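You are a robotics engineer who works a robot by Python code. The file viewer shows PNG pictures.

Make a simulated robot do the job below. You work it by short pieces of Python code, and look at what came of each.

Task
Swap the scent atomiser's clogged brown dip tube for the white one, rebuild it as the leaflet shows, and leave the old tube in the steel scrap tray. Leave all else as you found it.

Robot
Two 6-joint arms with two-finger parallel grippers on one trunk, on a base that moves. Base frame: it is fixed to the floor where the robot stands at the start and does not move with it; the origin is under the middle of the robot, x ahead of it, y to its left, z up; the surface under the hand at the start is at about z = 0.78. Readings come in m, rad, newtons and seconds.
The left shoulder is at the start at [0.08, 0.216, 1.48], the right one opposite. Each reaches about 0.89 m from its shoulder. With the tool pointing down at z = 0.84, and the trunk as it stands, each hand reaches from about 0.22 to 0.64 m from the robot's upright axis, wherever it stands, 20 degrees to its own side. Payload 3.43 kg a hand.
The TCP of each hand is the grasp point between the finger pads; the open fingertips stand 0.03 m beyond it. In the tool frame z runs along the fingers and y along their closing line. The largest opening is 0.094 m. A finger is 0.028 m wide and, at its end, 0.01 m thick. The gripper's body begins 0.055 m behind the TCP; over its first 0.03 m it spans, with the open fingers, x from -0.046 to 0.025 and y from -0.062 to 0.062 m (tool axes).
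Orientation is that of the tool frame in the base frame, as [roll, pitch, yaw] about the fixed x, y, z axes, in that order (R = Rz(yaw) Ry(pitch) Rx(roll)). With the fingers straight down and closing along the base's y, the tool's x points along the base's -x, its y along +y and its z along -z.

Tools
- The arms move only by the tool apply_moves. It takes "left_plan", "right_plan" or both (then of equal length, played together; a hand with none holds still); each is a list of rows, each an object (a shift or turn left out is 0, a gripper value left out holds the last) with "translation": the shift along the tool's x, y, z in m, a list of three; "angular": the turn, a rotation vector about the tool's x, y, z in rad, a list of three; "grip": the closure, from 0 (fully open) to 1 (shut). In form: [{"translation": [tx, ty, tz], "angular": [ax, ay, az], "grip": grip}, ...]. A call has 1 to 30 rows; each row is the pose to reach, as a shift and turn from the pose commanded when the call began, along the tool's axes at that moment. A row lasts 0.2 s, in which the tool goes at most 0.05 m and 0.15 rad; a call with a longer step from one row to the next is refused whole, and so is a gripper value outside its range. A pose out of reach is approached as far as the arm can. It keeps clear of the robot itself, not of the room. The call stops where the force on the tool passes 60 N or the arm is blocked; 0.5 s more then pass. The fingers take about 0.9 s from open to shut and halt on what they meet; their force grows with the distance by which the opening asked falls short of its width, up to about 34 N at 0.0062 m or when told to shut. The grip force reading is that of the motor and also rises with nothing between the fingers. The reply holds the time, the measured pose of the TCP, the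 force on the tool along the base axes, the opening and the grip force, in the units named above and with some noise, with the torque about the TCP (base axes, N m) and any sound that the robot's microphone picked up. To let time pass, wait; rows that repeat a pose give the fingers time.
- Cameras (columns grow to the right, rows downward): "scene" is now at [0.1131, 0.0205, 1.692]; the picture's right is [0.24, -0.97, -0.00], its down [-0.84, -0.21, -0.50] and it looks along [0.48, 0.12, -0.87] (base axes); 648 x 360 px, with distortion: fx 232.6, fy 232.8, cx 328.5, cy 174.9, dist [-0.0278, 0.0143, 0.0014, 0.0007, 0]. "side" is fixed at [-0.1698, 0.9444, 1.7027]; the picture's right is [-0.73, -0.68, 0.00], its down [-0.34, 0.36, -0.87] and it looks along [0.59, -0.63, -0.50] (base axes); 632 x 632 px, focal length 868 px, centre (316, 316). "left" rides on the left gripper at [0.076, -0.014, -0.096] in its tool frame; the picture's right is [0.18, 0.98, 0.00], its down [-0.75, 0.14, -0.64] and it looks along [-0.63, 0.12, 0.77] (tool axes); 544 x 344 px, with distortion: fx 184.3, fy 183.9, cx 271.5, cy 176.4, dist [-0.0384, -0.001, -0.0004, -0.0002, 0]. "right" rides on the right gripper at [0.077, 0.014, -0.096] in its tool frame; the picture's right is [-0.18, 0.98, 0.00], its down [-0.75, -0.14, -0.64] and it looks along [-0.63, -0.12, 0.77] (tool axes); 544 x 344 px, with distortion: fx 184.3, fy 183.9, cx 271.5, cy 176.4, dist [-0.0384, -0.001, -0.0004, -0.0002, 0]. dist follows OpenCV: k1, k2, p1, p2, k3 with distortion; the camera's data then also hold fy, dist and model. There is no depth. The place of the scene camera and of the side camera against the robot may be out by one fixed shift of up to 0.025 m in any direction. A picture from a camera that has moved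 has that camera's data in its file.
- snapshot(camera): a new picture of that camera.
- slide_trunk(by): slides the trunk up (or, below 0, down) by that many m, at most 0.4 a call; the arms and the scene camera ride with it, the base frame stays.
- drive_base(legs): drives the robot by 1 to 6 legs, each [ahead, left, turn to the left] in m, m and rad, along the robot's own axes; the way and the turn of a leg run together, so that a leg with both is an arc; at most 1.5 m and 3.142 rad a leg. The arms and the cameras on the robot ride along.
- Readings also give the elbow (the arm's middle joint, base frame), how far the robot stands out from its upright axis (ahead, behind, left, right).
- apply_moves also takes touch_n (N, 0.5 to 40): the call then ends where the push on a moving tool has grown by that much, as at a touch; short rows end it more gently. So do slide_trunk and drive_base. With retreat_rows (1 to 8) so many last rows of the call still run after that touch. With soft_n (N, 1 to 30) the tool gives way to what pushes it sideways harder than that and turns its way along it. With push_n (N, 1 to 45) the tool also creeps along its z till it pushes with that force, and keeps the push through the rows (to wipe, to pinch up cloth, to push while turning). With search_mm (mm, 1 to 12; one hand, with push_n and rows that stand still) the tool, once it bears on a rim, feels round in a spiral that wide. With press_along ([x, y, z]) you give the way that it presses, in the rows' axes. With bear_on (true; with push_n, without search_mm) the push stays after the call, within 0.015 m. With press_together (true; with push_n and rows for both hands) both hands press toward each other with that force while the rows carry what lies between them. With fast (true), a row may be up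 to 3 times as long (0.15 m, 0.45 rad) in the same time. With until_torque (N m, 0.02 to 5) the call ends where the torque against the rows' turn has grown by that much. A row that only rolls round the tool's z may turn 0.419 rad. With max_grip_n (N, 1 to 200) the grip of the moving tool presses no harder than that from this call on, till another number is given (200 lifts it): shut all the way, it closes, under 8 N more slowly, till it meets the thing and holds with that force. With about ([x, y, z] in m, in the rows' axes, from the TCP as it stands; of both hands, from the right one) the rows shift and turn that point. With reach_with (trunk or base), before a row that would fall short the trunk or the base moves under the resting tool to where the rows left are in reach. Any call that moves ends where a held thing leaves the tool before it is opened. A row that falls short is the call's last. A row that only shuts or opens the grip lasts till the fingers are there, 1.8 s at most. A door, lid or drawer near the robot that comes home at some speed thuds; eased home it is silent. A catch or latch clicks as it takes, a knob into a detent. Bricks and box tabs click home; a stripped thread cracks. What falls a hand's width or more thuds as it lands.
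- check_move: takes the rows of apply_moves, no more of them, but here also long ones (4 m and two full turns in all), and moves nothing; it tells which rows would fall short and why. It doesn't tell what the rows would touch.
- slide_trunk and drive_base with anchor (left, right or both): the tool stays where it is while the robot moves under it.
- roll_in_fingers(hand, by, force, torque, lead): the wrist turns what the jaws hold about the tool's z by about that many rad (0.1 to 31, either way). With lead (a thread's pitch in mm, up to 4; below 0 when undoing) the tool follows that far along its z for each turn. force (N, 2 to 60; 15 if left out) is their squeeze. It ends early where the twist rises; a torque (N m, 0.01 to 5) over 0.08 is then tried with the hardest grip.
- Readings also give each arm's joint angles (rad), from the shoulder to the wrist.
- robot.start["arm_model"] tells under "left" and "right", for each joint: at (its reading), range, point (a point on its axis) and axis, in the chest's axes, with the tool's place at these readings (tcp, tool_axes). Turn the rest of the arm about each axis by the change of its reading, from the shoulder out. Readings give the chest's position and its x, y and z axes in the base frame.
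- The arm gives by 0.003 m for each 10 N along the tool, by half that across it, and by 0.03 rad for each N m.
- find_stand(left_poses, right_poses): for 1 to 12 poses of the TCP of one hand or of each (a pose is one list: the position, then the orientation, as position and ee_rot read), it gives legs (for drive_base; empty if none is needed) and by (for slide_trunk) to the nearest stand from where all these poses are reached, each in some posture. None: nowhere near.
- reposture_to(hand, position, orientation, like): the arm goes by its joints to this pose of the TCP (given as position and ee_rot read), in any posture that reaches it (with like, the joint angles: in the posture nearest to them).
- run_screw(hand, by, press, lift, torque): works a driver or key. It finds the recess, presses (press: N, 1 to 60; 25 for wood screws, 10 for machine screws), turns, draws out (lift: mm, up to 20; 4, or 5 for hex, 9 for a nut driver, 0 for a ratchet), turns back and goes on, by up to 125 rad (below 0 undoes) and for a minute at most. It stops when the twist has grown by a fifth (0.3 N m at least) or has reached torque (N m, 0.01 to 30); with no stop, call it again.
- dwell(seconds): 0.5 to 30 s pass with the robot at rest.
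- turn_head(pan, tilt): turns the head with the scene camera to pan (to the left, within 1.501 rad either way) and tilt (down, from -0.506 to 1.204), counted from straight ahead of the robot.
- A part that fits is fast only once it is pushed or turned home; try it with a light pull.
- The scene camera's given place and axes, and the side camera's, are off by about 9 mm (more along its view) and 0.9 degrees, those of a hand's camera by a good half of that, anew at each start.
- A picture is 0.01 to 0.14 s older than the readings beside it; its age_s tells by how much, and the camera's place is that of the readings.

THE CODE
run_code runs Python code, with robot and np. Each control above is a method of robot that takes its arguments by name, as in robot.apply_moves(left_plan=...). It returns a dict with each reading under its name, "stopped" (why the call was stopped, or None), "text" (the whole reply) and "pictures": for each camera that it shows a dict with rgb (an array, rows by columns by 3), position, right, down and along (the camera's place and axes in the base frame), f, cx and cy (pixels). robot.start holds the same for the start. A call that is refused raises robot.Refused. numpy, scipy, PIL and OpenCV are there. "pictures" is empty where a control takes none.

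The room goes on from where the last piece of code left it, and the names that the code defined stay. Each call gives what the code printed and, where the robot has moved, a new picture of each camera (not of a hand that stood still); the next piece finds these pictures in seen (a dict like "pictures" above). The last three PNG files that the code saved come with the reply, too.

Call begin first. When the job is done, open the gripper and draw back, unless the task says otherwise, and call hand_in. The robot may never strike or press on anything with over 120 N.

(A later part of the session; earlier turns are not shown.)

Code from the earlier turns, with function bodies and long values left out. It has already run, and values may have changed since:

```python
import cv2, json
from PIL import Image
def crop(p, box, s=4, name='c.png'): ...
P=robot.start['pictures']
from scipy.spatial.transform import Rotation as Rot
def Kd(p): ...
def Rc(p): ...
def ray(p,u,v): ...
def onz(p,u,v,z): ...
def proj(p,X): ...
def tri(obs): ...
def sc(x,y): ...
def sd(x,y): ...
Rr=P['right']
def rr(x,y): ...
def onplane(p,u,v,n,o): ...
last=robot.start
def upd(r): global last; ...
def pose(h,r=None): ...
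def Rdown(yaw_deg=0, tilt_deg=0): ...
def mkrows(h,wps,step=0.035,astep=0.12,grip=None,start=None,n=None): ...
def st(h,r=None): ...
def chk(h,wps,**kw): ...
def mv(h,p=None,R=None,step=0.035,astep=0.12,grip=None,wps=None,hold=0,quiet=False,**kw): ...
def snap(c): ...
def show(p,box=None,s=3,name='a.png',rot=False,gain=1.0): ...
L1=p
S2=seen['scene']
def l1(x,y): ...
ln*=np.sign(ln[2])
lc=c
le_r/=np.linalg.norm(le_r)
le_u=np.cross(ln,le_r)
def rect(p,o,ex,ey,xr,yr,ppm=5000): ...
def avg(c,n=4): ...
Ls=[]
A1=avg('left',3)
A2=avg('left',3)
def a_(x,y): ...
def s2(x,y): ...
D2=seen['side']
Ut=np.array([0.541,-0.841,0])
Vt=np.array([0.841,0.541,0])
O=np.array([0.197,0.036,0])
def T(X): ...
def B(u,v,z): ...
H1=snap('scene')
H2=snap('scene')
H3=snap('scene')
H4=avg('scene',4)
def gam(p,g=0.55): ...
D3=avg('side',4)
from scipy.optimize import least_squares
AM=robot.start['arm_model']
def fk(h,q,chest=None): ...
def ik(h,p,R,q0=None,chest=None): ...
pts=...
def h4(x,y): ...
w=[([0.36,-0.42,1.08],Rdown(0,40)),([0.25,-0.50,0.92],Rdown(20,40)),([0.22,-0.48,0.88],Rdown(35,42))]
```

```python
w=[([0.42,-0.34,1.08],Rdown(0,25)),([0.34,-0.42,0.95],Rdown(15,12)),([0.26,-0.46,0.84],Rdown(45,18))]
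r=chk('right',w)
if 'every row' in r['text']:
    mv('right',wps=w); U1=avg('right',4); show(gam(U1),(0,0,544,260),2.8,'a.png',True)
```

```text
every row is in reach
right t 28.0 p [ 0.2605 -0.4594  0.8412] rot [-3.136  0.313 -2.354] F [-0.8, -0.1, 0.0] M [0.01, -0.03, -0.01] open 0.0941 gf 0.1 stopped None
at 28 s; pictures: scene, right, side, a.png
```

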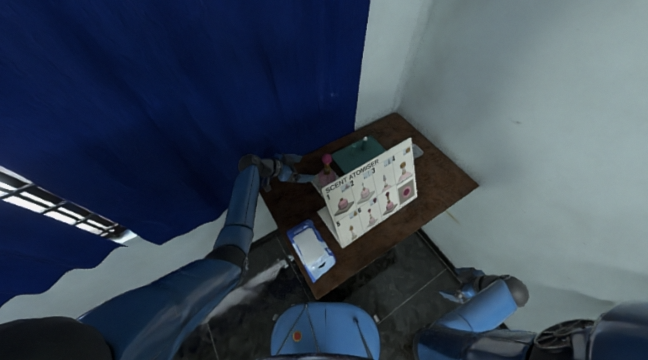

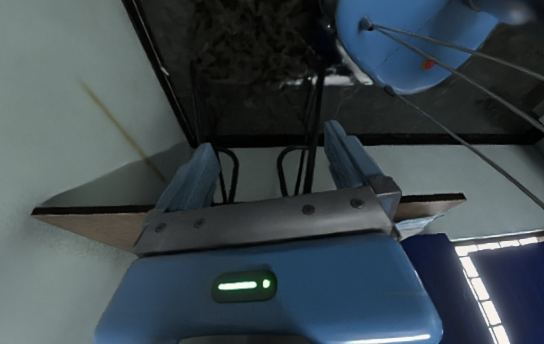

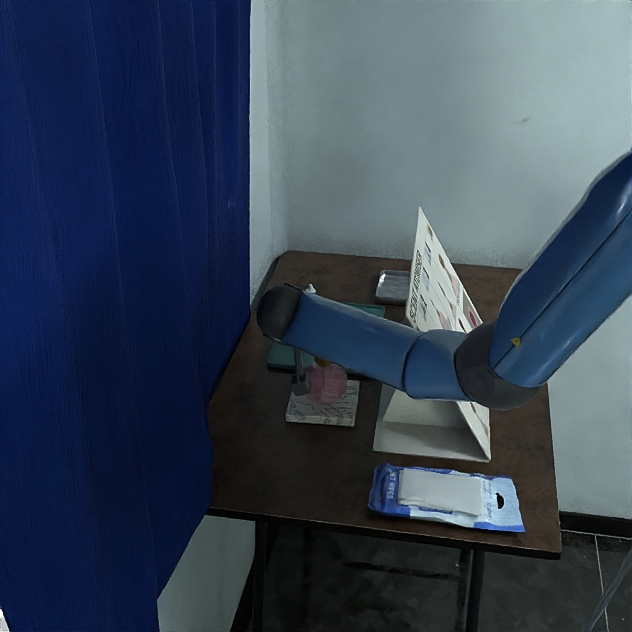

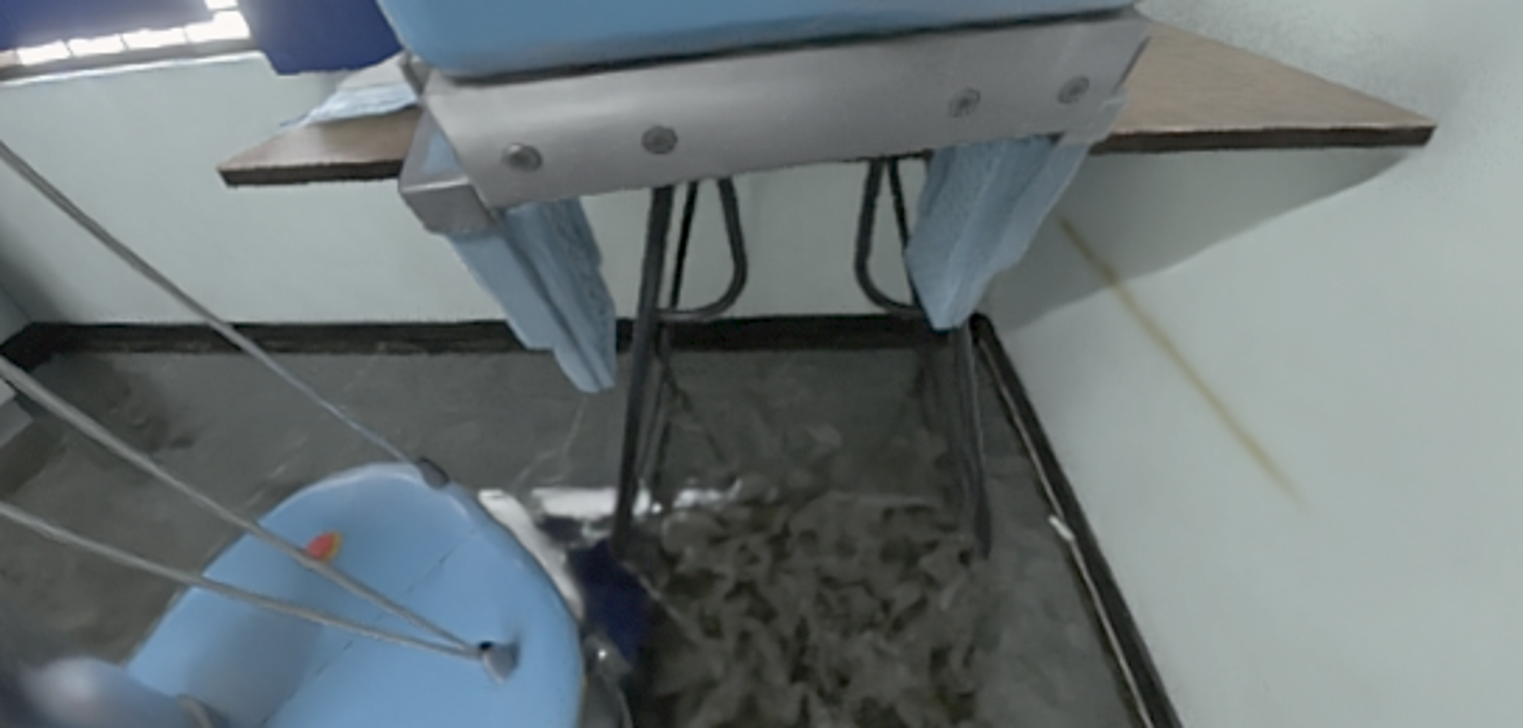

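```python
def u1(x,y): return (544-x/2.8,260-y/2.8)
for q in [(620,550),(983,555),(665,360),(925,362),(1050,500),(300,352),(980,345)]: print(q,T(onz(U1,*u1(*q),0)))
for q in [(222,168),(1435,127)]: print(q,T(onz(U1,*u1(*q),0.78)))
print('leg top',T(onplane(U1,*u1(662,190),Vt,B(0,0.11,0))),T(onplane(U1,*u1(622,530),Vt,B(0,0.11,0))))
print('brace',T(onplane(U1,*u1(700,315),Vt,B(0,0.3,0))),T(onplane(U1,*u1(742,265),Vt,B(0,0.3,0))))
print('rod feet',tri([(U1,*u1(497,660)),(H4,*h4(622,797))]),tri([(U1,*u1(430,472)),(H4,*h4(424,738))]),tri([(U1,*u1(322,547)),(H4,*h4(388,865))]))
# rod directions
def plane(p,a,b):
    n=np.cross(ray(p,*a),ray(p,*b)); return n/np.linalg.norm(n)
n1=plane(U1,u1(430,472),u1(0,150))
for q in [(632,568),(600,630)]: print(onplane(D3,*q,n1,U1['position']))
for q in [(310,940),(470,935)]: print(onplane(H4,*h4(*q),n1,U1['position']))
for a in [(0,365),(0,508)]:
    n2=plane(U1,u1(497,660),u1(*a)); print(onplane(H4,*h4(680,945),n2,U1['position']))
```

```text
(620, 550) [0.1483 0.1138 0.    ]
(983, 555) [0.7564 0.1106 0.    ]
(665, 360) [0.1402 0.5567 0.    ]
(925, 362) [0.7552 0.5405 0.    ]
(1050, 500) [0.9031 0.2036 0.    ]
(300, 352) [-0.8624  0.5859  0.    ]
(980, 345) [0.8974 0.5921 0.    ]
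(222, 168) [ 0.0469 -0.0064  0.78  ]
(1435, 127) [ 0.8768 -0.0061  0.78  ]
leg top [0.336  0.11   0.6892] [0.1687 0.11   0.0744]
brace [0.3065 0.3    0.3668] [0.381  0.3    0.4631]
rod feet (array([ 0.1518, -0.1445,  0.2569]), [0.009657146200353406, 0.00965714620035344]) (array([0.2212, 0.1233, 0.279 ]), [0.010951954711072416, 0.010951954711072484]) (array([0.0786, 0.1672, 0.2483]), [0.013539520294404986, 0.013539520294404934])
[-0.0316  0.4752  1.2474]
[-0.0433  0.5474  1.2562]
[0.0595 0.1177 1.0544]
[0.0649 0.0244 1.0862]
[ 0.0504 -0.1064  0.9752]
[ 0.0306 -0.1364  0.7635]
at 28 s; pictures: none, as the robot has not moved
```

```python
TH=np.degrees(np.arctan2(Vt[1],Vt[0])); print(TH)
print(proj(D3,[[0.22,0.12,0.28],[0.18,0.12,0.47],[0.14,0.12,0.66],[0.1,0.12,0.86],[0.06,0.118,1.05]]))
leaf=np.array([B(u,0.26-s*0.135,1.04-s*0.25) for u in np.linspace(0.175,0.6,44) for s in np.linspace(0,1,14)])
def segd(Pn,a,b):
    t=np.clip((Pn-a)@(b-a)/((b-a)@(b-a)),0,1); return np.linalg.norm(Pn-a-t[:,None]*(b-a),axis=1).min()
def clear(h,q,chest=None):
    tcp,R,pts=fk(h,q,chest)
    camp=tcp+R@np.array([0.08,0.014*(1 if h=='right' else -1),-0.1])
    return min(segd(leaf,pts[4],pts[5])-0.04,segd(leaf,pts[3],pts[4])-0.055,segd(leaf,pts[1],pts[3])-0.06,segd(leaf,pts[5],tcp-0.08*R[:,2])-0.045,segd(leaf,camp,camp-0.03*R[:,2])-0.025)
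def chest_at(u,v,hd,z): return (B(u,v,z),Rot.from_euler('z',TH+hd,degrees=True).as_matrix())
q0=np.array([0,0.6,0,0.8,0,-1.4,0])
tg={'bulbup':(0.305,0.403,1.04),'neck':(0.305,0.403,0.895),'white':(0.555,0.472,0.895),'whiteup':(0.555,0.472,0.99),'mat1':(0.47,0.40,0.82),'mat2':(0.56,0.40,0.82),'mat3':(0.64,0.42,0.82),'tray':(0.79,0.31,0.83)}
for (u,v,hd) in [(0.3,-0.18,0),(0.25,-0.18,0),(0.28,-0.17,15),(0.3,-0.17,30)]:
  for z in [1.43,1.47,1.505]:
    ch=chest_at(u,v,hd,z); s=''
    for k,t in tg.items():
        q,e=ik('right',B(*t),Rdown(TH),q0,ch); s+=f' {k}:{"X%.3f"%e if e>0.001 else "%.3f/%.2f"%(clear("right",q,ch),q[3])}'
    print(u,v,hd,z,s)
```

```text
32.752439448154384
[[482.3179 789.4689]
 [515.8414 733.8847]
 [555.8617 667.5282]
 [605.7799 581.3385]
 [667.2965 479.3297]]
0.3 -0.18 0 1.43  bulbup:0.072/1.36 neck:0.025/0.96 white:0.034/0.73 whiteup:0.058/1.09 mat1:-0.026/0.89 mat2:-0.026/0.89 mat3:-0.002/0.61 tray:0.088/1.00
0.3 -0.18 0 1.47  bulbup:0.093/1.28 neck:0.040/0.76 white:0.088/0.34 whiteup:0.085/0.97 mat1:0.001/0.60 mat2:0.001/0.61 mat3:X0.009 tray:0.096/0.77
0.3 -0.18 0 1.505  bulbup:0.093/1.19 neck:0.040/0.44 white:X0.014 whiteup:0.111/0.83 mat1:X0.009 mat2:X0.009 mat3:X0.028 tray:0.110/0.38
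0.25 -0.18 0 1.43  bulbup:0.066/1.44 neck:0.018/1.07 white:0.040/0.67 whiteup:0.062/1.05 mat1:-0.027/0.91 mat2:-0.023/0.85 mat3:0.018/0.36 tray:0.080/0.80
0.25 -0.18 0 1.47  bulbup:0.089/1.37 neck:0.039/0.90 white:X0.003 whiteup:0.089/0.93 mat1:-0.000/0.63 mat2:0.007/0.52 mat3:X0.018 tray:0.096/0.42
0.25 -0.18 0 1.505  bulbup:0.093/1.29 neck:0.040/0.68 white:X0.018 whiteup:0.116/0.78 mat1:X0.008 mat2:X0.013 mat3:X0.037 tray:X0.016
0.28 -0.17 15 1.43  bulbup:X0.022 neck:0.001/1.37 white:-0.003/1.14 whiteup:0.031/1.40 mat1:-0.036/1.24 mat2:-0.038/1.20 mat3:-0.026/0.98 tray:0.057/1.11
0.28 -0.17 15 1.47  bulbup:0.067/1.63 neck:0.021/1.24 white:0.027/0.98 whiteup:0.055/1.31 mat1:-0.023/1.06 mat2:-0.020/1.01 mat3:0.004/0.74 tray:0.069/0.91
0.28 -0.17 15 1.505  bulbup:0.088/1.56 neck:0.039/1.09 white:0.058/0.79 whiteup:0.078/1.21 mat1:-0.003/0.86 mat2:0.002/0.79 mat3:0.051/0.22 tray:0.084/0.66
0.3 -0.17 30 1.43  bulbup:X0.033 neck:-0.008/1.57 white:-0.018/1.33 whiteup:0.017/1.58 mat1:-0.030/1.42 mat2:-0.032/1.36 mat3:-0.034/1.16 tray:0.037/1.19
0.3 -0.17 30 1.47  bulbup:X0.011 neck:0.012/1.44 white:0.010/1.20 whiteup:0.042/1.49 mat1:-0.030/1.26 mat2:-0.027/1.19 mat3:-0.009/0.96 tray:0.049/1.01
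0.3 -0.17 30 1.505  bulbup:0.076/1.75 neck:0.029/1.31 white:0.036/1.05 whiteup:0.063/1.39 mat1:-0.012/1.08 mat2:-0.008/1.01 mat3:0.018/0.72 tray:0.063/0.79
at 28 s; pictures: none, as the robot has not moved
```

```python
w=[([0.34,-0.42,0.95],Rdown(15,12)),([0.42,-0.34,1.08],Rdown(0,25)),([0.47,-0.31,1.16],Rdown(0,40))]
r=chk('right',w)
if 'every row' in r['text']: mv('right',wps=w)
w=[([0.58,0.19,1.08],Rdown(-45,45)),([0.48,0.26,1.16],Rdown(0,40))]
r=chk('left',w)
if 'every row' in r['text']: mv('left',wps=w)
print(last['text'])
```

```text
every row is in reach
right t 31.3 p [ 0.4719 -0.3083  1.1591] rot [-3.14   0.692 -3.137] F [1.1, 0.0, -0.9] M [0.0, 0.0, 0.0] open 0.0941 gf 0.1 stopped None
every row is in reach
left t 34.0 p [0.4823 0.2594 1.1611] rot [3.139 0.708 3.133] F [-0.2, -0.4, -0.2] M [-0.02, -0.02, -0.01] open 0.0939 gf 0.1 stopped None
t: 34.0
left_position: [0.4823, 0.2594, 1.1611]
left_ee_rot: [3.139, 0.708, 3.133]
left_wrist_force: [-0.2, -0.4, -0.2]
left_moment: [-0.02, -0.02, -0.01]
left_opening: 0.0939
left_grasp_force: 0.1
left_joint angles: [0.168, -0.089, 0.0, 2.351, 0.112, -1.562, -0.134]
left_elbow: [0.0848, 0.2159, 1.142]
right_position: [0.4712, -0.3077, 1.1581]
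right_ee_rot: [-3.139, 0.694, -3.134]
right_wrist_force: [0.6, -0.6, 0.0]
right_moment: [-0.01, 0.0, 0.04]
right_opening: 0.0941
right_grasp_force: 0.0
right_joint angles: [0.342, -0.082, 0.0, 2.339, 0.218, -1.593, -0.269]
right_elbow: [0.0894, -0.219, 1.1439]
left joints allow a turn about the tool's z of: [2.793, -3.142]
trunk travel left (down, up): [-0.839, 0.001]
robot x, y, heading: [-0.003, -0.0025, -0.004]
stands out: [0.513, 0.332, 0.323, 0.37]
chest position: [0.0002, -0.0002, 1.5078]
chest axes: [[1.0, 0.0, 0.0], [0.0, 1.0, 0.0], [0.0, 0.0, 1.0]]
head pan, tilt: [0.002, 0.998]
at 34 s; pictures: scene, right, left, side
```

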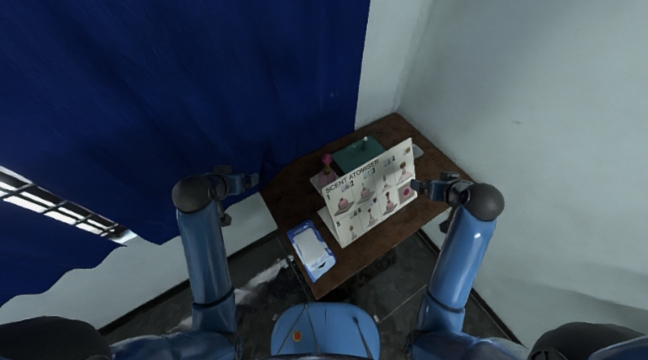

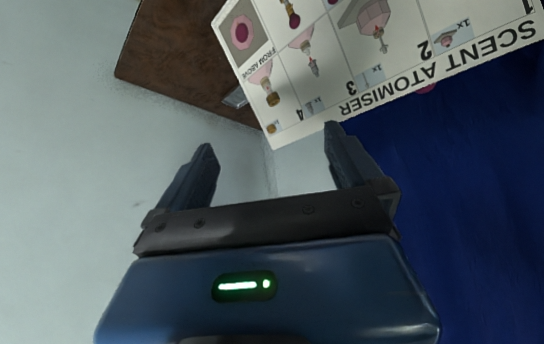

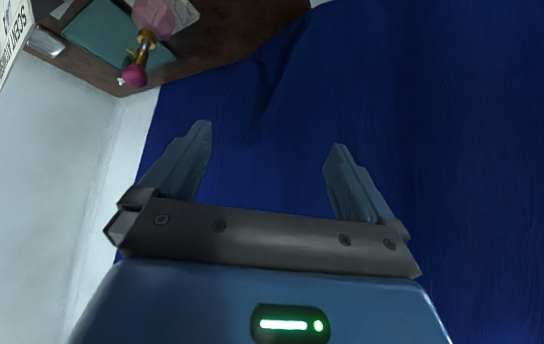

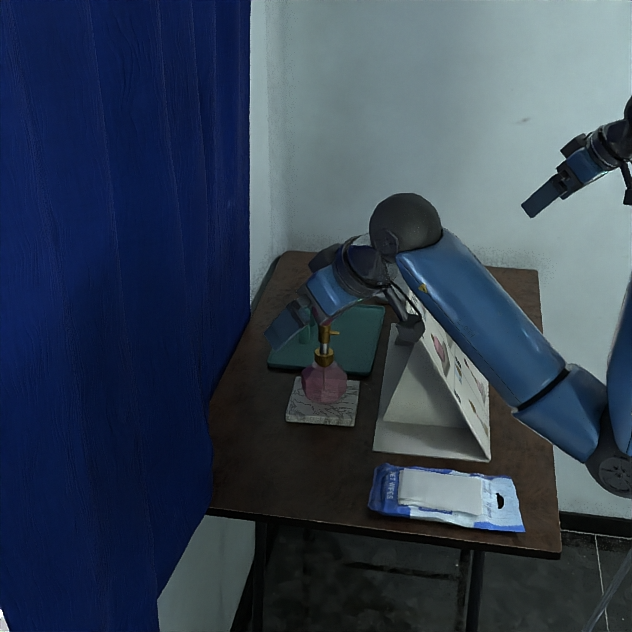

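```python
r=upd(robot.drive_base(legs=[[0.0,-0.092,0],[0,0,np.radians(TH)+0.004],[0,-0.29,0]])); print(r['text'])
print(T([*r['robot x, y, heading'][:2],0]),np.degrees(r['robot x, y, heading'][2])-TH)
```

```text
t: 38.5
left_position: [0.425, 0.1391, 1.1616]
left_ee_rot: [3.134, 0.707, -2.577]
left_wrist_force: [0.3, 0.7, -0.6]
left_moment: [-0.01, -0.02, 0.01]
left_opening: 0.0939
left_grasp_force: 0.0
left_joint angles: [0.166, -0.089, 0.0, 2.349, 0.112, -1.562, -0.136]
left_elbow: [0.1141, -0.1117, 1.1439]
right_position: [0.7266, -0.3433, 1.1575]
right_ee_rot: [3.138, 0.692, -2.561]
right_wrist_force: [0.5, 0.7, 0.1]
right_moment: [0.0, 0.02, 0.02]
right_opening: 0.0941
right_grasp_force: 0.1
right_joint angles: [0.342, -0.082, 0.0, 2.339, 0.22, -1.593, -0.267]
right_elbow: [0.352, -0.4746, 1.1433]
trunk travel left (down, up): [-0.839, 0.001]
robot x, y, heading: [0.161, -0.3375, 0.579]
stands out: [0.513, 0.381, 0.336, 0.374]
chest position: [0.1641, -0.3418, 1.508]
chest axes: [[0.8379, 0.5458, -0.0001], [-0.5458, 0.8379, 0.0031], [0.0018, -0.0026, 1.0]]
head pan, tilt: [0.002, 0.998]
[ 0.2946 -0.2323  0.    ] 0.42181688992027944
at 38 s; pictures: scene, right, left, side
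```

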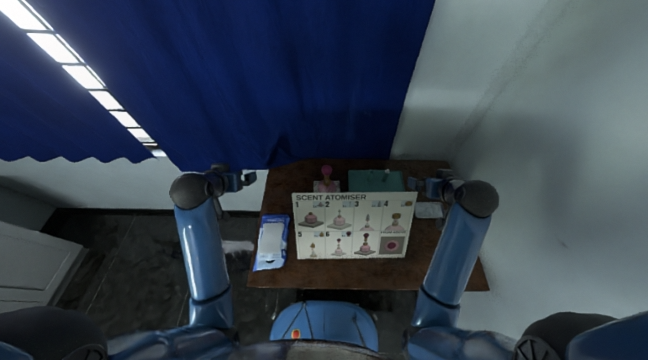

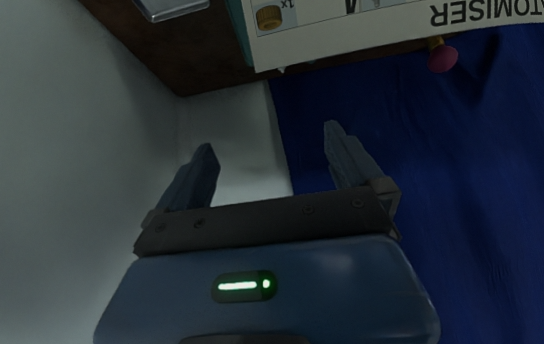

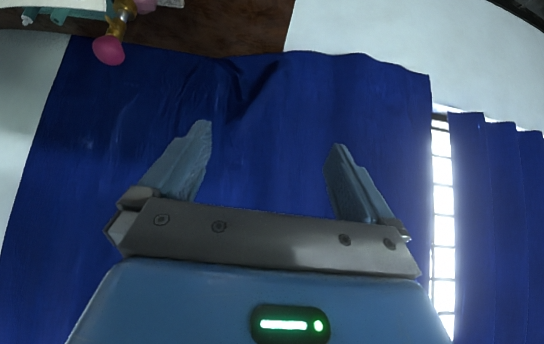

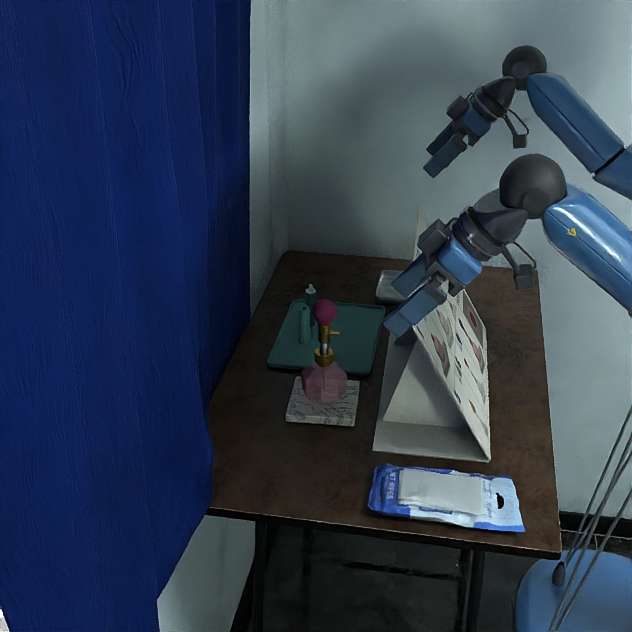

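```python
r=upd(robot.drive_base(legs=[[0.07,0,0]],touch_n=8)); print(r['text'])
print(T([*r['robot x, y, heading'][:2],0]),np.degrees(r['robot x, y, heading'][2])-TH)
D4=avg('side',6); show(gam(D4,0.7),(255,255,425,435),7,'a.png')
```

```text
t: 41.7
left_position: [0.4417, 0.1532, 1.1606]
left_ee_rot: [3.141, 0.705, -2.575]
left_wrist_force: [-0.1, -0.5, -0.7]
left_moment: [0.0, 0.02, 0.0]
left_opening: 0.0939
left_grasp_force: 0.1
left_joint angles: [0.168, -0.089, 0.0, 2.349, 0.113, -1.562, -0.136]
left_elbow: [0.132, -0.0986, 1.1456]
right_position: [0.7441, -0.3276, 1.1571]
right_ee_rot: [-3.14, 0.692, -2.559]
right_wrist_force: [0.5, 0.0, -0.8]
right_moment: [-0.01, 0.0, 0.03]
right_opening: 0.0941
right_grasp_force: 0.1
right_joint angles: [0.342, -0.082, 0.0, 2.339, 0.218, -1.593, -0.267]
right_elbow: [0.3755, -0.4603, 1.1422]
trunk travel left (down, up): [-0.839, 0.001]
robot x, y, heading: [0.1816, -0.3265, 0.579]
stands out: [0.513, 0.386, 0.336, 0.37]
chest position: [0.1805, -0.3257, 1.5074]
chest axes: [[0.838, 0.5457, -0.0002], [-0.5457, 0.838, 0.0], [0.0002, 0.0001, 1.0]]
head pan, tilt: [0.002, 0.998]
stops so far: 1
stopped in leg 1: the robot was blocked (the scanner: something stands in the base's way); the commanded pose is now the measured one
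[ 0.2965 -0.2091  0.    ] 0.42181688992027944
at 42 s; pictures: scene, right, left, side, a.png
```

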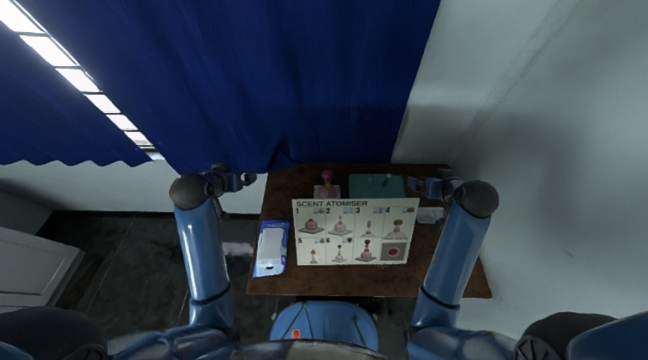

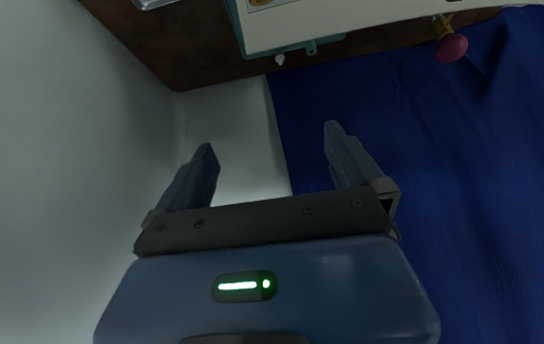

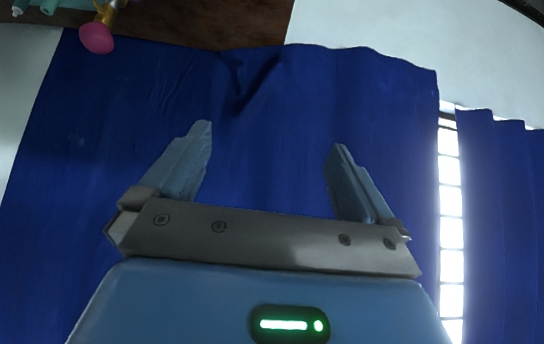

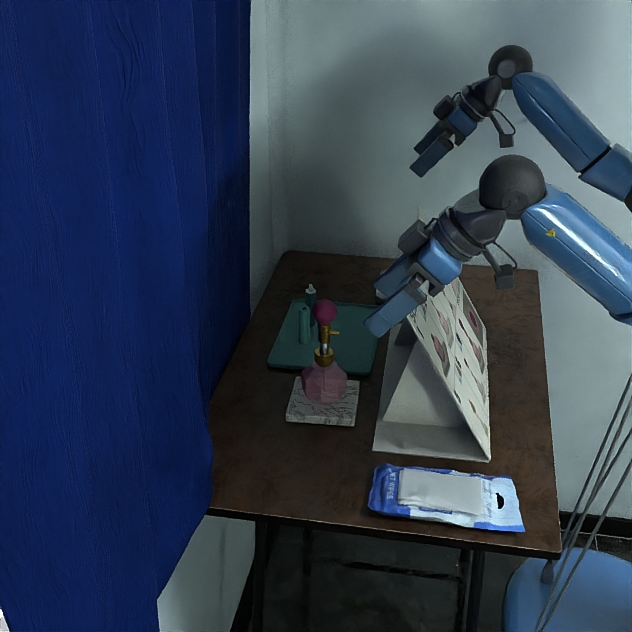

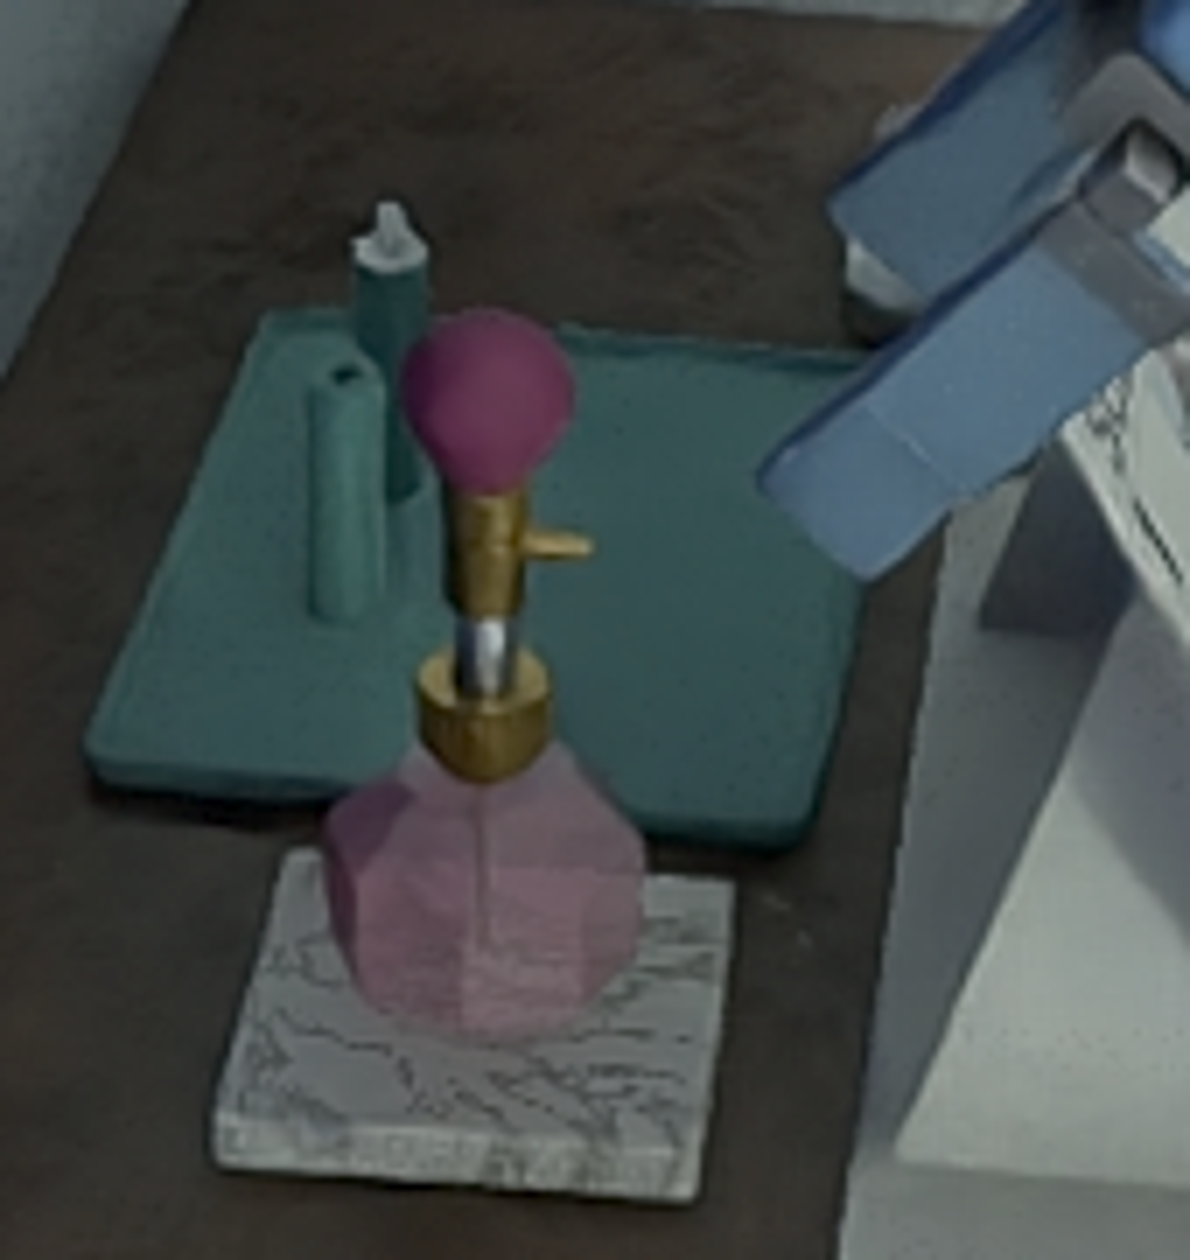

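```python
def chest_z(z):
    cp=np.array(last['chest position']).copy(); cp[2]=z; return (cp,np.array(last['chest axes']).T)
tg.update({'matfar1':(0.45,0.51,0.82),'matR':(0.64,0.40,0.82),'R1':(0.72,0.45,0.81),'R2':(0.72,0.2,0.81),'R3':(0.72,0.10,0.81)})
for z in [1.36,1.38,1.40,1.42,1.44,1.46,1.50]:
    ch=chest_z(z); s=''
    for k,t in tg.items():
        q,e=ik('right',B(*t),Rdown(TH),q0,ch); s+=f' {k}:{"X%.3f"%e if e>0.001 else "%.3f/%.2f"%(clear("right",q,ch),q[3])}'
    print(z,s)
def RT(yaw=0,tilt=0,roll=0): return Rdown(TH+yaw,tilt)@Rot.from_euler('z',roll,degrees=True).as_matrix()
views=[(B(0.50,0.20,1.12),RT(10,25)),(B(0.45,0.14,1.07),RT(20,30,-50)),(B(0.45,0.12,1.05),RT(0,25,0)),(B(0.42,0.12,1.05),RT(0,20,60)),(B(0.42,0.12,1.03),RT(-10,12,100)),(B(0.42,0.14,1.05),RT(0,10,0)),(B(0.42,0.14,1.05),RT(0,12,-90))]
q=None
for p,R in views:
    q,e=ik('right',p,R,q); print(q,round(e,4),round(clear('right',q),3),(p+0.03*R[:,2]-lc)@ln)
```

```text
1.36  bulbup:X0.018 neck:-0.000/1.04 white:0.002/0.79 whiteup:0.037/1.06 mat1:-0.034/1.04 mat2:-0.033/1.03 mat3:-0.036/0.79 tray:0.077/1.14 matfar1:X0.030 matR:-0.030/0.95 R1:X0.016 R2:0.075/1.63 R3:0.094/1.87
1.38  bulbup:X0.007 neck:0.010/0.98 white:0.019/0.70 whiteup:0.048/1.02 mat1:-0.036/0.96 mat2:-0.035/0.95 mat3:-0.021/0.67 tray:0.082/1.06 matfar1:X0.037 matR:-0.034/0.85 R1:X0.024 R2:0.075/1.57 R3:0.094/1.81
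1.4  bulbup:0.069/1.28 neck:0.020/0.90 white:0.038/0.58 whiteup:0.059/0.97 mat1:-0.033/0.86 mat2:-0.031/0.85 mat3:-0.002/0.50 tray:0.089/0.98 matfar1:X0.045 matR:-0.023/0.74 R1:X0.032 R2:0.075/1.50 R3:0.094/1.75
1.42  bulbup:0.080/1.24 neck:0.032/0.82 white:0.068/0.36 whiteup:0.072/0.91 mat1:-0.020/0.74 mat2:-0.019/0.73 mat3:X0.003 tray:0.094/0.88 matfar1:X0.054 matR:-0.008/0.58 R1:X0.041 R2:0.075/1.43 R3:0.094/1.68
1.44  bulbup:0.091/1.21 neck:0.040/0.71 white:X0.006 whiteup:0.086/0.85 mat1:-0.004/0.57 mat2:-0.004/0.56 mat3:X0.013 tray:0.097/0.76 matfar1:X0.063 matR:0.022/0.22 R1:X0.050 R2:0.075/1.35 R3:0.094/1.61
1.46  bulbup:0.093/1.16 neck:0.040/0.56 white:X0.013 whiteup:0.101/0.77 mat1:X0.002 mat2:X0.002 mat3:X0.022 tray:0.102/0.60 matfar1:X0.072 matR:X0.010 R1:X0.060 R2:0.075/1.27 R3:0.094/1.53
1.5  bulbup:0.093/1.06 neck:X0.010 white:X0.030 whiteup:0.116/0.54 mat1:X0.023 mat2:X0.023 mat3:X0.043 tray:X0.011 matfar1:X0.093 matR:X0.031 R1:X0.081 R2:0.075/1.07 R3:0.094/1.36
[ 0.0246 -0.1917  0.      2.4062  0.0831 -1.7845 -0.158 ] 0.0 0.134 0.06895982968178109
[-0.1402 -0.4835  0.      2.4167  0.1021 -1.4193 -1.0646] 0.0 0.141 0.09532590195989363
[-0.3512 -0.4966  0.      2.3863 -0.1489 -1.4787  0.3396] 0.0 0.147 0.10373709882413855
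[-0.4631 -0.4044  0.      2.353  -0.1555 -1.6338  1.4815] 0.0 0.143 0.1049214379142629
[-0.4364 -0.3267  0.      2.26   -0.1228 -1.7602  2.3284] 0.0 0.125 0.09820500749458637
[-0.3644 -0.2449  0.      2.2658 -0.0656 -1.8573  0.3464] 0.0 0.116 0.09121602503312828
[-0.3746 -0.2653  0.      2.2779 -0.0797 -1.8169 -1.2175] 0.0 0.118 0.09041655622460189
at 42 s; pictures: none, as the robot has not moved
```

```python
def pathclear(h,wps,chest=None,verbose=False):
    p0,R0=pose(h); q=np.array(last[h+'_joint angles']); cl=9; em=0
    for row in mkrows(h,wps,0.02,0.1):
        p=p0+R0@np.array(row['translation']); R=R0@Rot.from_rotvec(row['angular']).as_matrix()
        q,e=ik(h,p,R,q,chest); em=max(em,e)
        tips=min(segd(leaf,p+R@np.array([0,s*0.055,0.03]),p+R@np.array([0,s*0.06,-0.08]))-0.018 for s in(-1,1))
        cl=min(cl,clear(h,q,chest),tips)
    return cl,em,q
def go(h,wps,minclear=0.02,**kw):
    if not isinstance(wps,list): wps=[wps]
    cl,em,q=pathclear(h,wps)
    r=robot.check_move(**{h+'_plan':mkrows(h,wps,kw.get('step',0.035),kw.get('astep',0.12))})
    if cl<minclear or 'every row' not in r['text']:
        print('NOT MOVED',round(cl,3),round(em,4),q,r['text']); return None
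    return mv(h,wps=wps,**kw)
CV=[]
views=[(B(0.50,0.20,1.12),RT(10,25)),(B(0.48,0.19,1.10),RT(15,22,-50)),(B(0.44,0.18,1.09),RT(0,14,-90)),(B(0.44,0.17,1.08),RT(0,12,-30)),(B(0.44,0.17,1.08),RT(0,12,30)),(B(0.44,0.18,1.08),RT(0,10,90)),(B(0.44,0.17,1.08),RT(0,20,60)),(B(0.46,0.18,1.09),RT(0,35,10))]
for v in views:
    if go('right',v,quiet=True):
        upd(robot.dwell(seconds=0.5)); CV.append(avg('right',4))
print(len(CV))
Image.fromarray(np.vstack([np.hstack([CV[i]['rgb'] if i<len(CV) else 0*CV[0]['rgb'] for i in range(j*3,j*3+3)]) for j in range(3)])).save('a.png')
```

```text
NOT MOVED 0.011 0.0 [-0.2467 -0.1182  0.      2.2529 -0.047  -1.9653  1.8015] every row is in reach
7
at 58 s; pictures: scene, right, side, a.png
```

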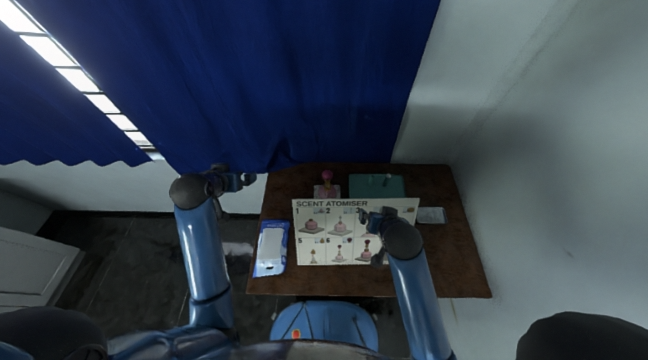

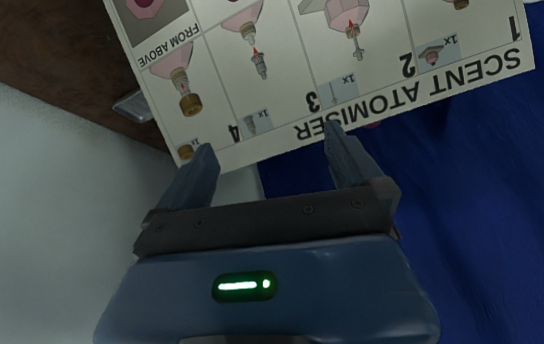

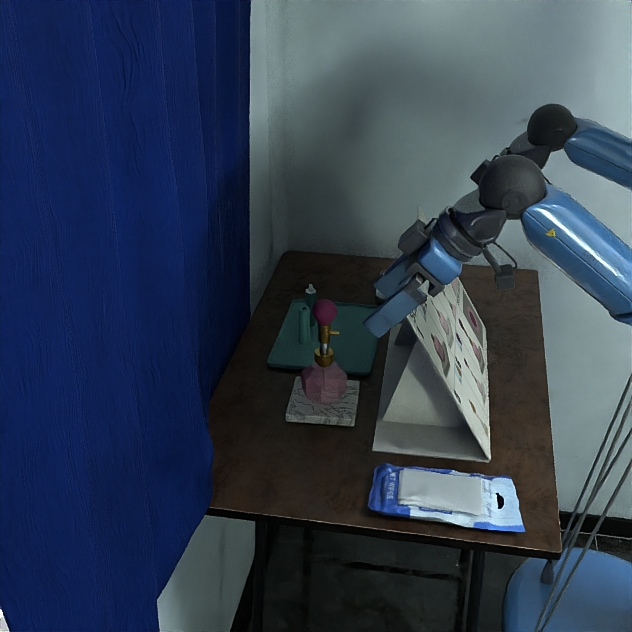

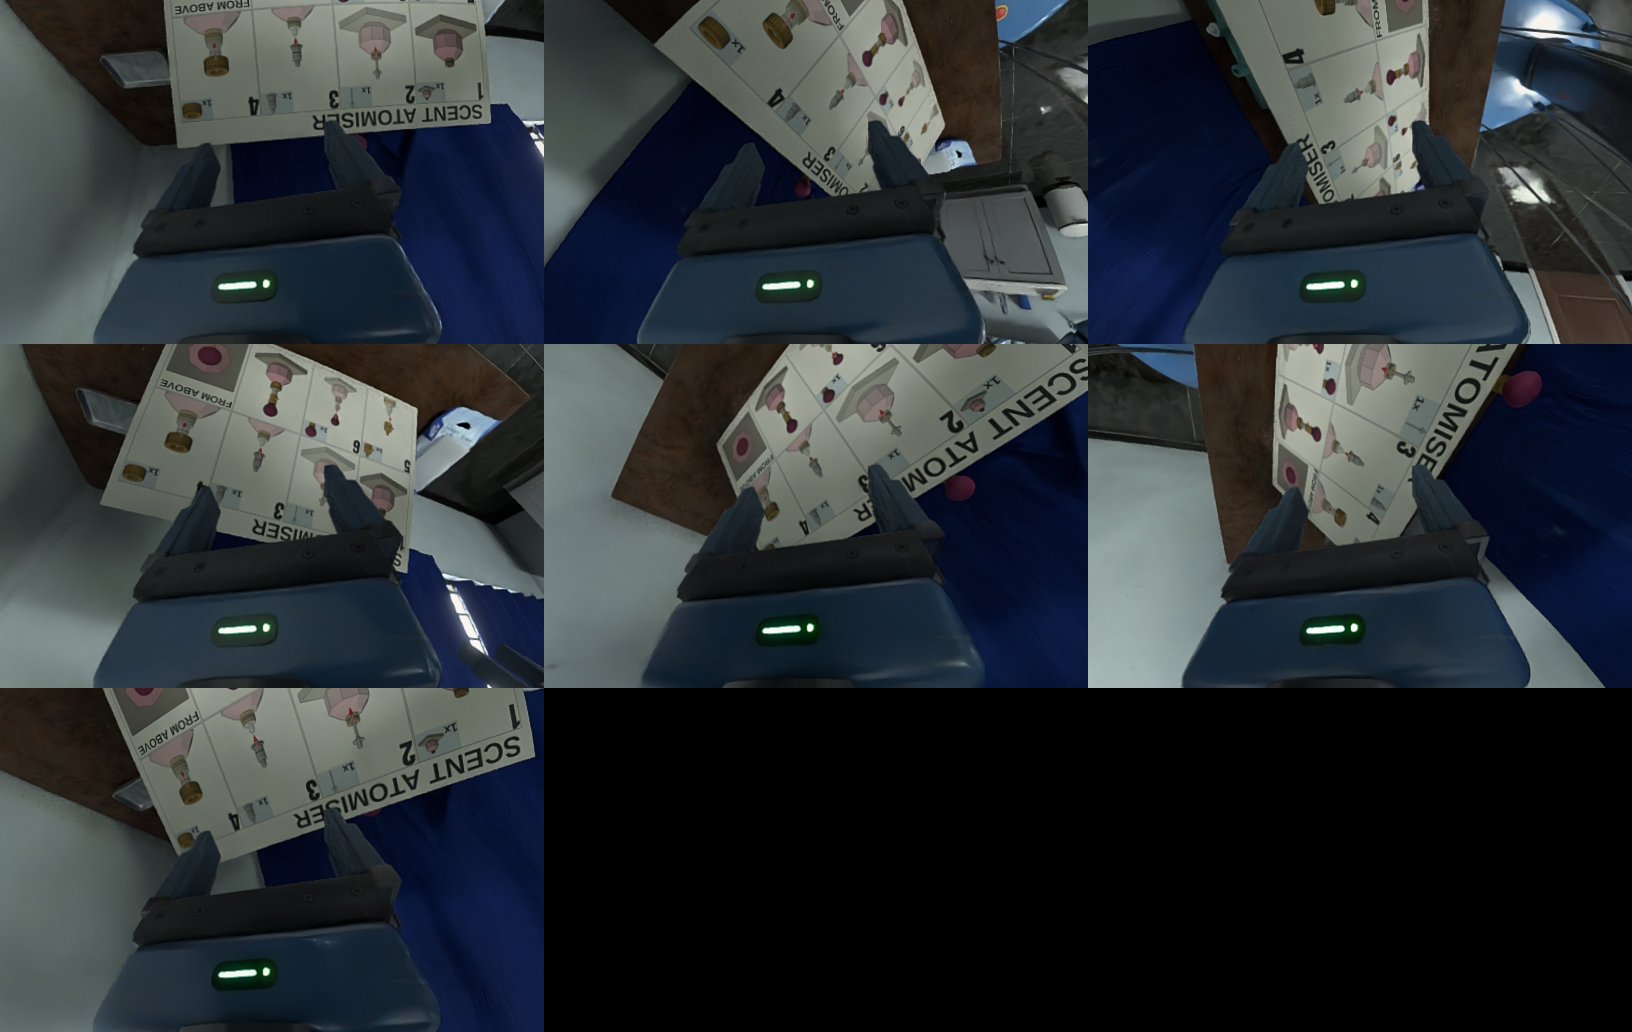

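```python
maskR=np.full((344,544),255,np.uint8)
cv2.fillPoly(maskR,[np.array([(90,344),(128,245),(150,195),(198,135),(222,145),(226,195),(322,185),(318,115),(340,112),(385,170),(408,195),(412,240),(450,344)])],0)
maskR[:3]=0;maskR[:,:3]=0;maskR[:,-3:]=0
views_all=CV+[Rr,L1]+Ls; grp=[0]*len(CV)+[1]*(2+len(Ls))
xr=(-0.23,0.21);yr=(-0.14,0.17);ppm=2000
sift=cv2.SIFT_create(contrastThreshold=0.02); feats=[]
for p in views_all:
    g=cv2.cvtColor(rect(p,lc,le_r,le_u,xr,yr,ppm),cv2.COLOR_RGB2GRAY)
    m=rect({**p,'rgb':maskR},lc,le_r,le_u,xr,yr,ppm); m=cv2.erode((m>250).astype(np.uint8)*255,np.ones((15,15)))
    kp,de=sift.detectAndCompute(g,m); xy=np.array([k.pt for k in kp]); feats.append((xy,de))
def r2w(xy): return lc+np.outer(xr[0]+xy[:,0]/ppm,le_r)+np.outer(yr[1]-xy[:,1]/ppm,le_u)
def camrays(p,Xw):
    c=(Xw-p['position'])@Rc(p).T; return c/np.linalg.norm(c,axis=1)[:,None]
M=[]
for i in range(len(feats)):
  for j in range(i+1,len(feats)):
    ms=cv2.BFMatcher().knnMatch(feats[i][1],feats[j][1],k=2)
    g=[(a.queryIdx,a.trainIdx) for a,b in ms if a.distance<0.8*b.distance and np.linalg.norm(feats[i][0][a.queryIdx]-feats[j][0][a.trainIdx])<60]
    if len(g)<10: continue
    a=feats[i][0][[x[0] for x in g]];b=feats[j][0][[x[1] for x in g]]
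    H,inl=cv2.findHomography(a,b,cv2.RANSAC,2.0); inl=inl[:,0]>0
    if inl.sum()<10: continue
    k=np.random.permutation(np.where(inl)[0])[:40]
    M.append((i,j,camrays(views_all[i],r2w(a[k])),camrays(views_all[j],r2w(b[k]))))
print(len(M),sum(len(m[2]) for m in M))
def fit(noise=True):
  def f(x,ret=False):
    dt=x[:3];dR=Rot.from_rotvec(x[3:6]).as_matrix()
    n=ln+le_r*x[6]+le_u*x[7]; o=lc+ln*x[8]
    Rb=Rot.from_euler('z',x[11]).as_matrix(); tb=np.array([x[9],x[10],0])
    C=[]
    for k,p in enumerate(views_all):
        Rw=Rc(p).T; pos=p['position']+Rw@dt; Rw=Rw@dR
        if noise:
            pos=pos+x[12+6*k:15+6*k]; Rw=Rot.from_rotvec(x[15+6*k:18+6*k]).as_matrix()@Rw
        if grp[k]: pos=Rb@(pos-lc)+lc+tb; Rw=Rb@Rw
        C.append((pos,Rw))
    def hit(k,r):
        pos,Rw=C[k]; d=r@Rw.T; return pos+d*((o-pos)@n/(d@n))[:,None]
    res=np.concatenate([((hit(i,a)-hit(j,b))@np.array([le_r,le_u]).T).ravel() for i,j,a,b in M])
    if ret: return res
    return np.r_[res/0.001,x[12:].reshape(-1,6)[:,:3].ravel()/0.0004,x[12:].reshape(-1,6)[:,3:].ravel()/0.002]
  x0=np.zeros(12+6*len(views_all)); print('before',f(x0,True).std())
  s=least_squares(f,x0,loss='soft_l1',x_scale=0.001); print('after',f(s.x,True).std()); 
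  cov=np.linalg.pinv(s.jac.T@s.jac); print(s.x[:12]*1000,np.sqrt(np.diag(cov))[:12]*1000); return s.x
x1=fit(False); x2=fit(True); print((x2[12:].reshape(-1,6)*1000).round(1))
```

```text
90 3444
before 0.005197192518180685
after 0.0010984325668758714
[  4.723    5.3511 -10.5895   7.3414  -6.7506   7.4978  12.1015   7.297
  -1.1612  -0.4222  -0.5927   1.5299] [0.0883 0.0956 0.0663 0.3114 0.2991 0.2664 0.4463 0.5092 0.0512 0.0495
 0.0411 0.4021]
before 0.005197192518180685
after 0.00031877896635421684
[  4.0271   5.6951 -10.1393   9.7926  -4.426    6.2284   8.4075  16.5874
  -0.7836  -0.1373   0.0555  -0.0939] [0.3437 0.5324 0.7111 1.1987 1.6283 1.5805 1.6875 1.192  0.5521 0.3457
 0.4137 1.5216]
[[ 1.3 -0.3  0.1  1.5  0.9 -2.9]
 [-1.   0.3  0.1  2.6 -0.9 -0.2]
 [ 0.  -0.1  0.6  1.   0.9  0.1]
 [-0.2 -0.  -0.7  0.7  1.6 -1.6]
 [ 0.2 -0.8  0.3 -1.1 -1.3  1.2]
 [-0.1  0.3 -0.1  1.  -3.5  2.2]
 [ 0.   0.3  0.   0.1  0.2  1.2]
 [-0.1  0.1 -0.   0.5  0.   0.6]
 [ 0.4 -0.4 -1.1 -1.7 -1.5  1.4]
 [-0.1 -0.3 -0.3 -1.   2.1 -1.4]
 [ 0.3  0.5 -0.2 -1.9  1.1 -0.8]
 [-0.6  0.2 -0.2  0.5  0.3 -0.1]
 [-0.1 -1.   1.6 -2.8 -1.4 -0.4]
 [ 0.1  0.4  0.4  0.5  2.7 -1.4]]
at 58 s; pictures: none, as the robot has not moved
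```

```python
CAL={'right':x2[:6].copy()}
def cal(p,h='right'):
    x=CAL[h]; Rw=Rc(p).T; q=dict(p); q['position']=p['position']+Rw@x[:3]; Rn=Rw@Rot.from_rotvec(x[3:6]).as_matrix()
    q['right'],q['down'],q['along']=Rn.T; return q
def look(h='right',n=5):
    rs=[robot.snapshot(camera=h) for i in range(n)]; ps=[r['pictures'][h] for r in rs]
    p=dict(ps[-1]); p['rgb']=np.mean([q['rgb'] for q in ps],0).round().astype(np.uint8)
    for k in ['position','right','down','along']: p[k]=np.mean([q[k] for q in ps],0)
    if h in CAL: p=cal(p,h)
    if h+'_position' in rs[0]:
        p['tcp']=np.mean([r[h+'_position'] for r in rs],0); p['R']=Rot.from_euler('xyz',[r[h+'_ee_rot'] for r in rs]).mean().as_matrix()
        p['sd']=np.std([r[h+'_position'] for r in rs],0)
    return p
r=robot.snapshot(camera='right'); print(r.keys())
p=look('right',8); print(p.get('tcp'),p.get('sd'))
tp,tR=(p['tcp'],p['R']) if 'tcp' in p else pose('right')
print('cam in tool',tR.T@(p['position']-tp))
from PIL import ImageDraw
def mark(p,box,s,name,pts=(),lines=(),rot=True,g=0.65):
    im=Image.fromarray(gam(p,g)['rgb']).crop(box); im=im.resize((int(im.width*s),int(im.height*s)),Image.BICUBIC); d=ImageDraw.Draw(im)
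    def c(X):
        uv=np.atleast_2d(proj(p,X)); return [((u+0.5-box[0])*s,(v+0.5-box[1])*s) for u,v in uv]
    for X in pts:
        for u,v in c(X): d.ellipse([u-2,v-2,u+2,v+2],fill=(255,0,0))
    for Ln in lines: d.line(c(np.array(Ln)),fill=(255,255,0),width=1)
    if rot: im=im.rotate(180)
    im.save(name)
ls=[[tp+tR@np.array(v) for v in [(0.014,s*0.047,-0.03),(0.014,s*0.047,0.03),(-0.014,s*0.047,0.03),(-0.014,s*0.047,-0.03)]] for s in (-1,1)]
ls+=[[tp+tR@np.array(v) for v in [(0.014,s*0.047,0.03),(0.014,s*0.057,0.03)]] for s in (-1,1)]
mark(p,(130,90,420,250),5,'a.png',[tp],ls,g=0.5)
```

```text
dict_keys(['stopped', 'text', 'taken', 'pictures'])
None None
cam in tool [ 0.0777  0.0173 -0.1077]
at 58 s; pictures: a.png
```

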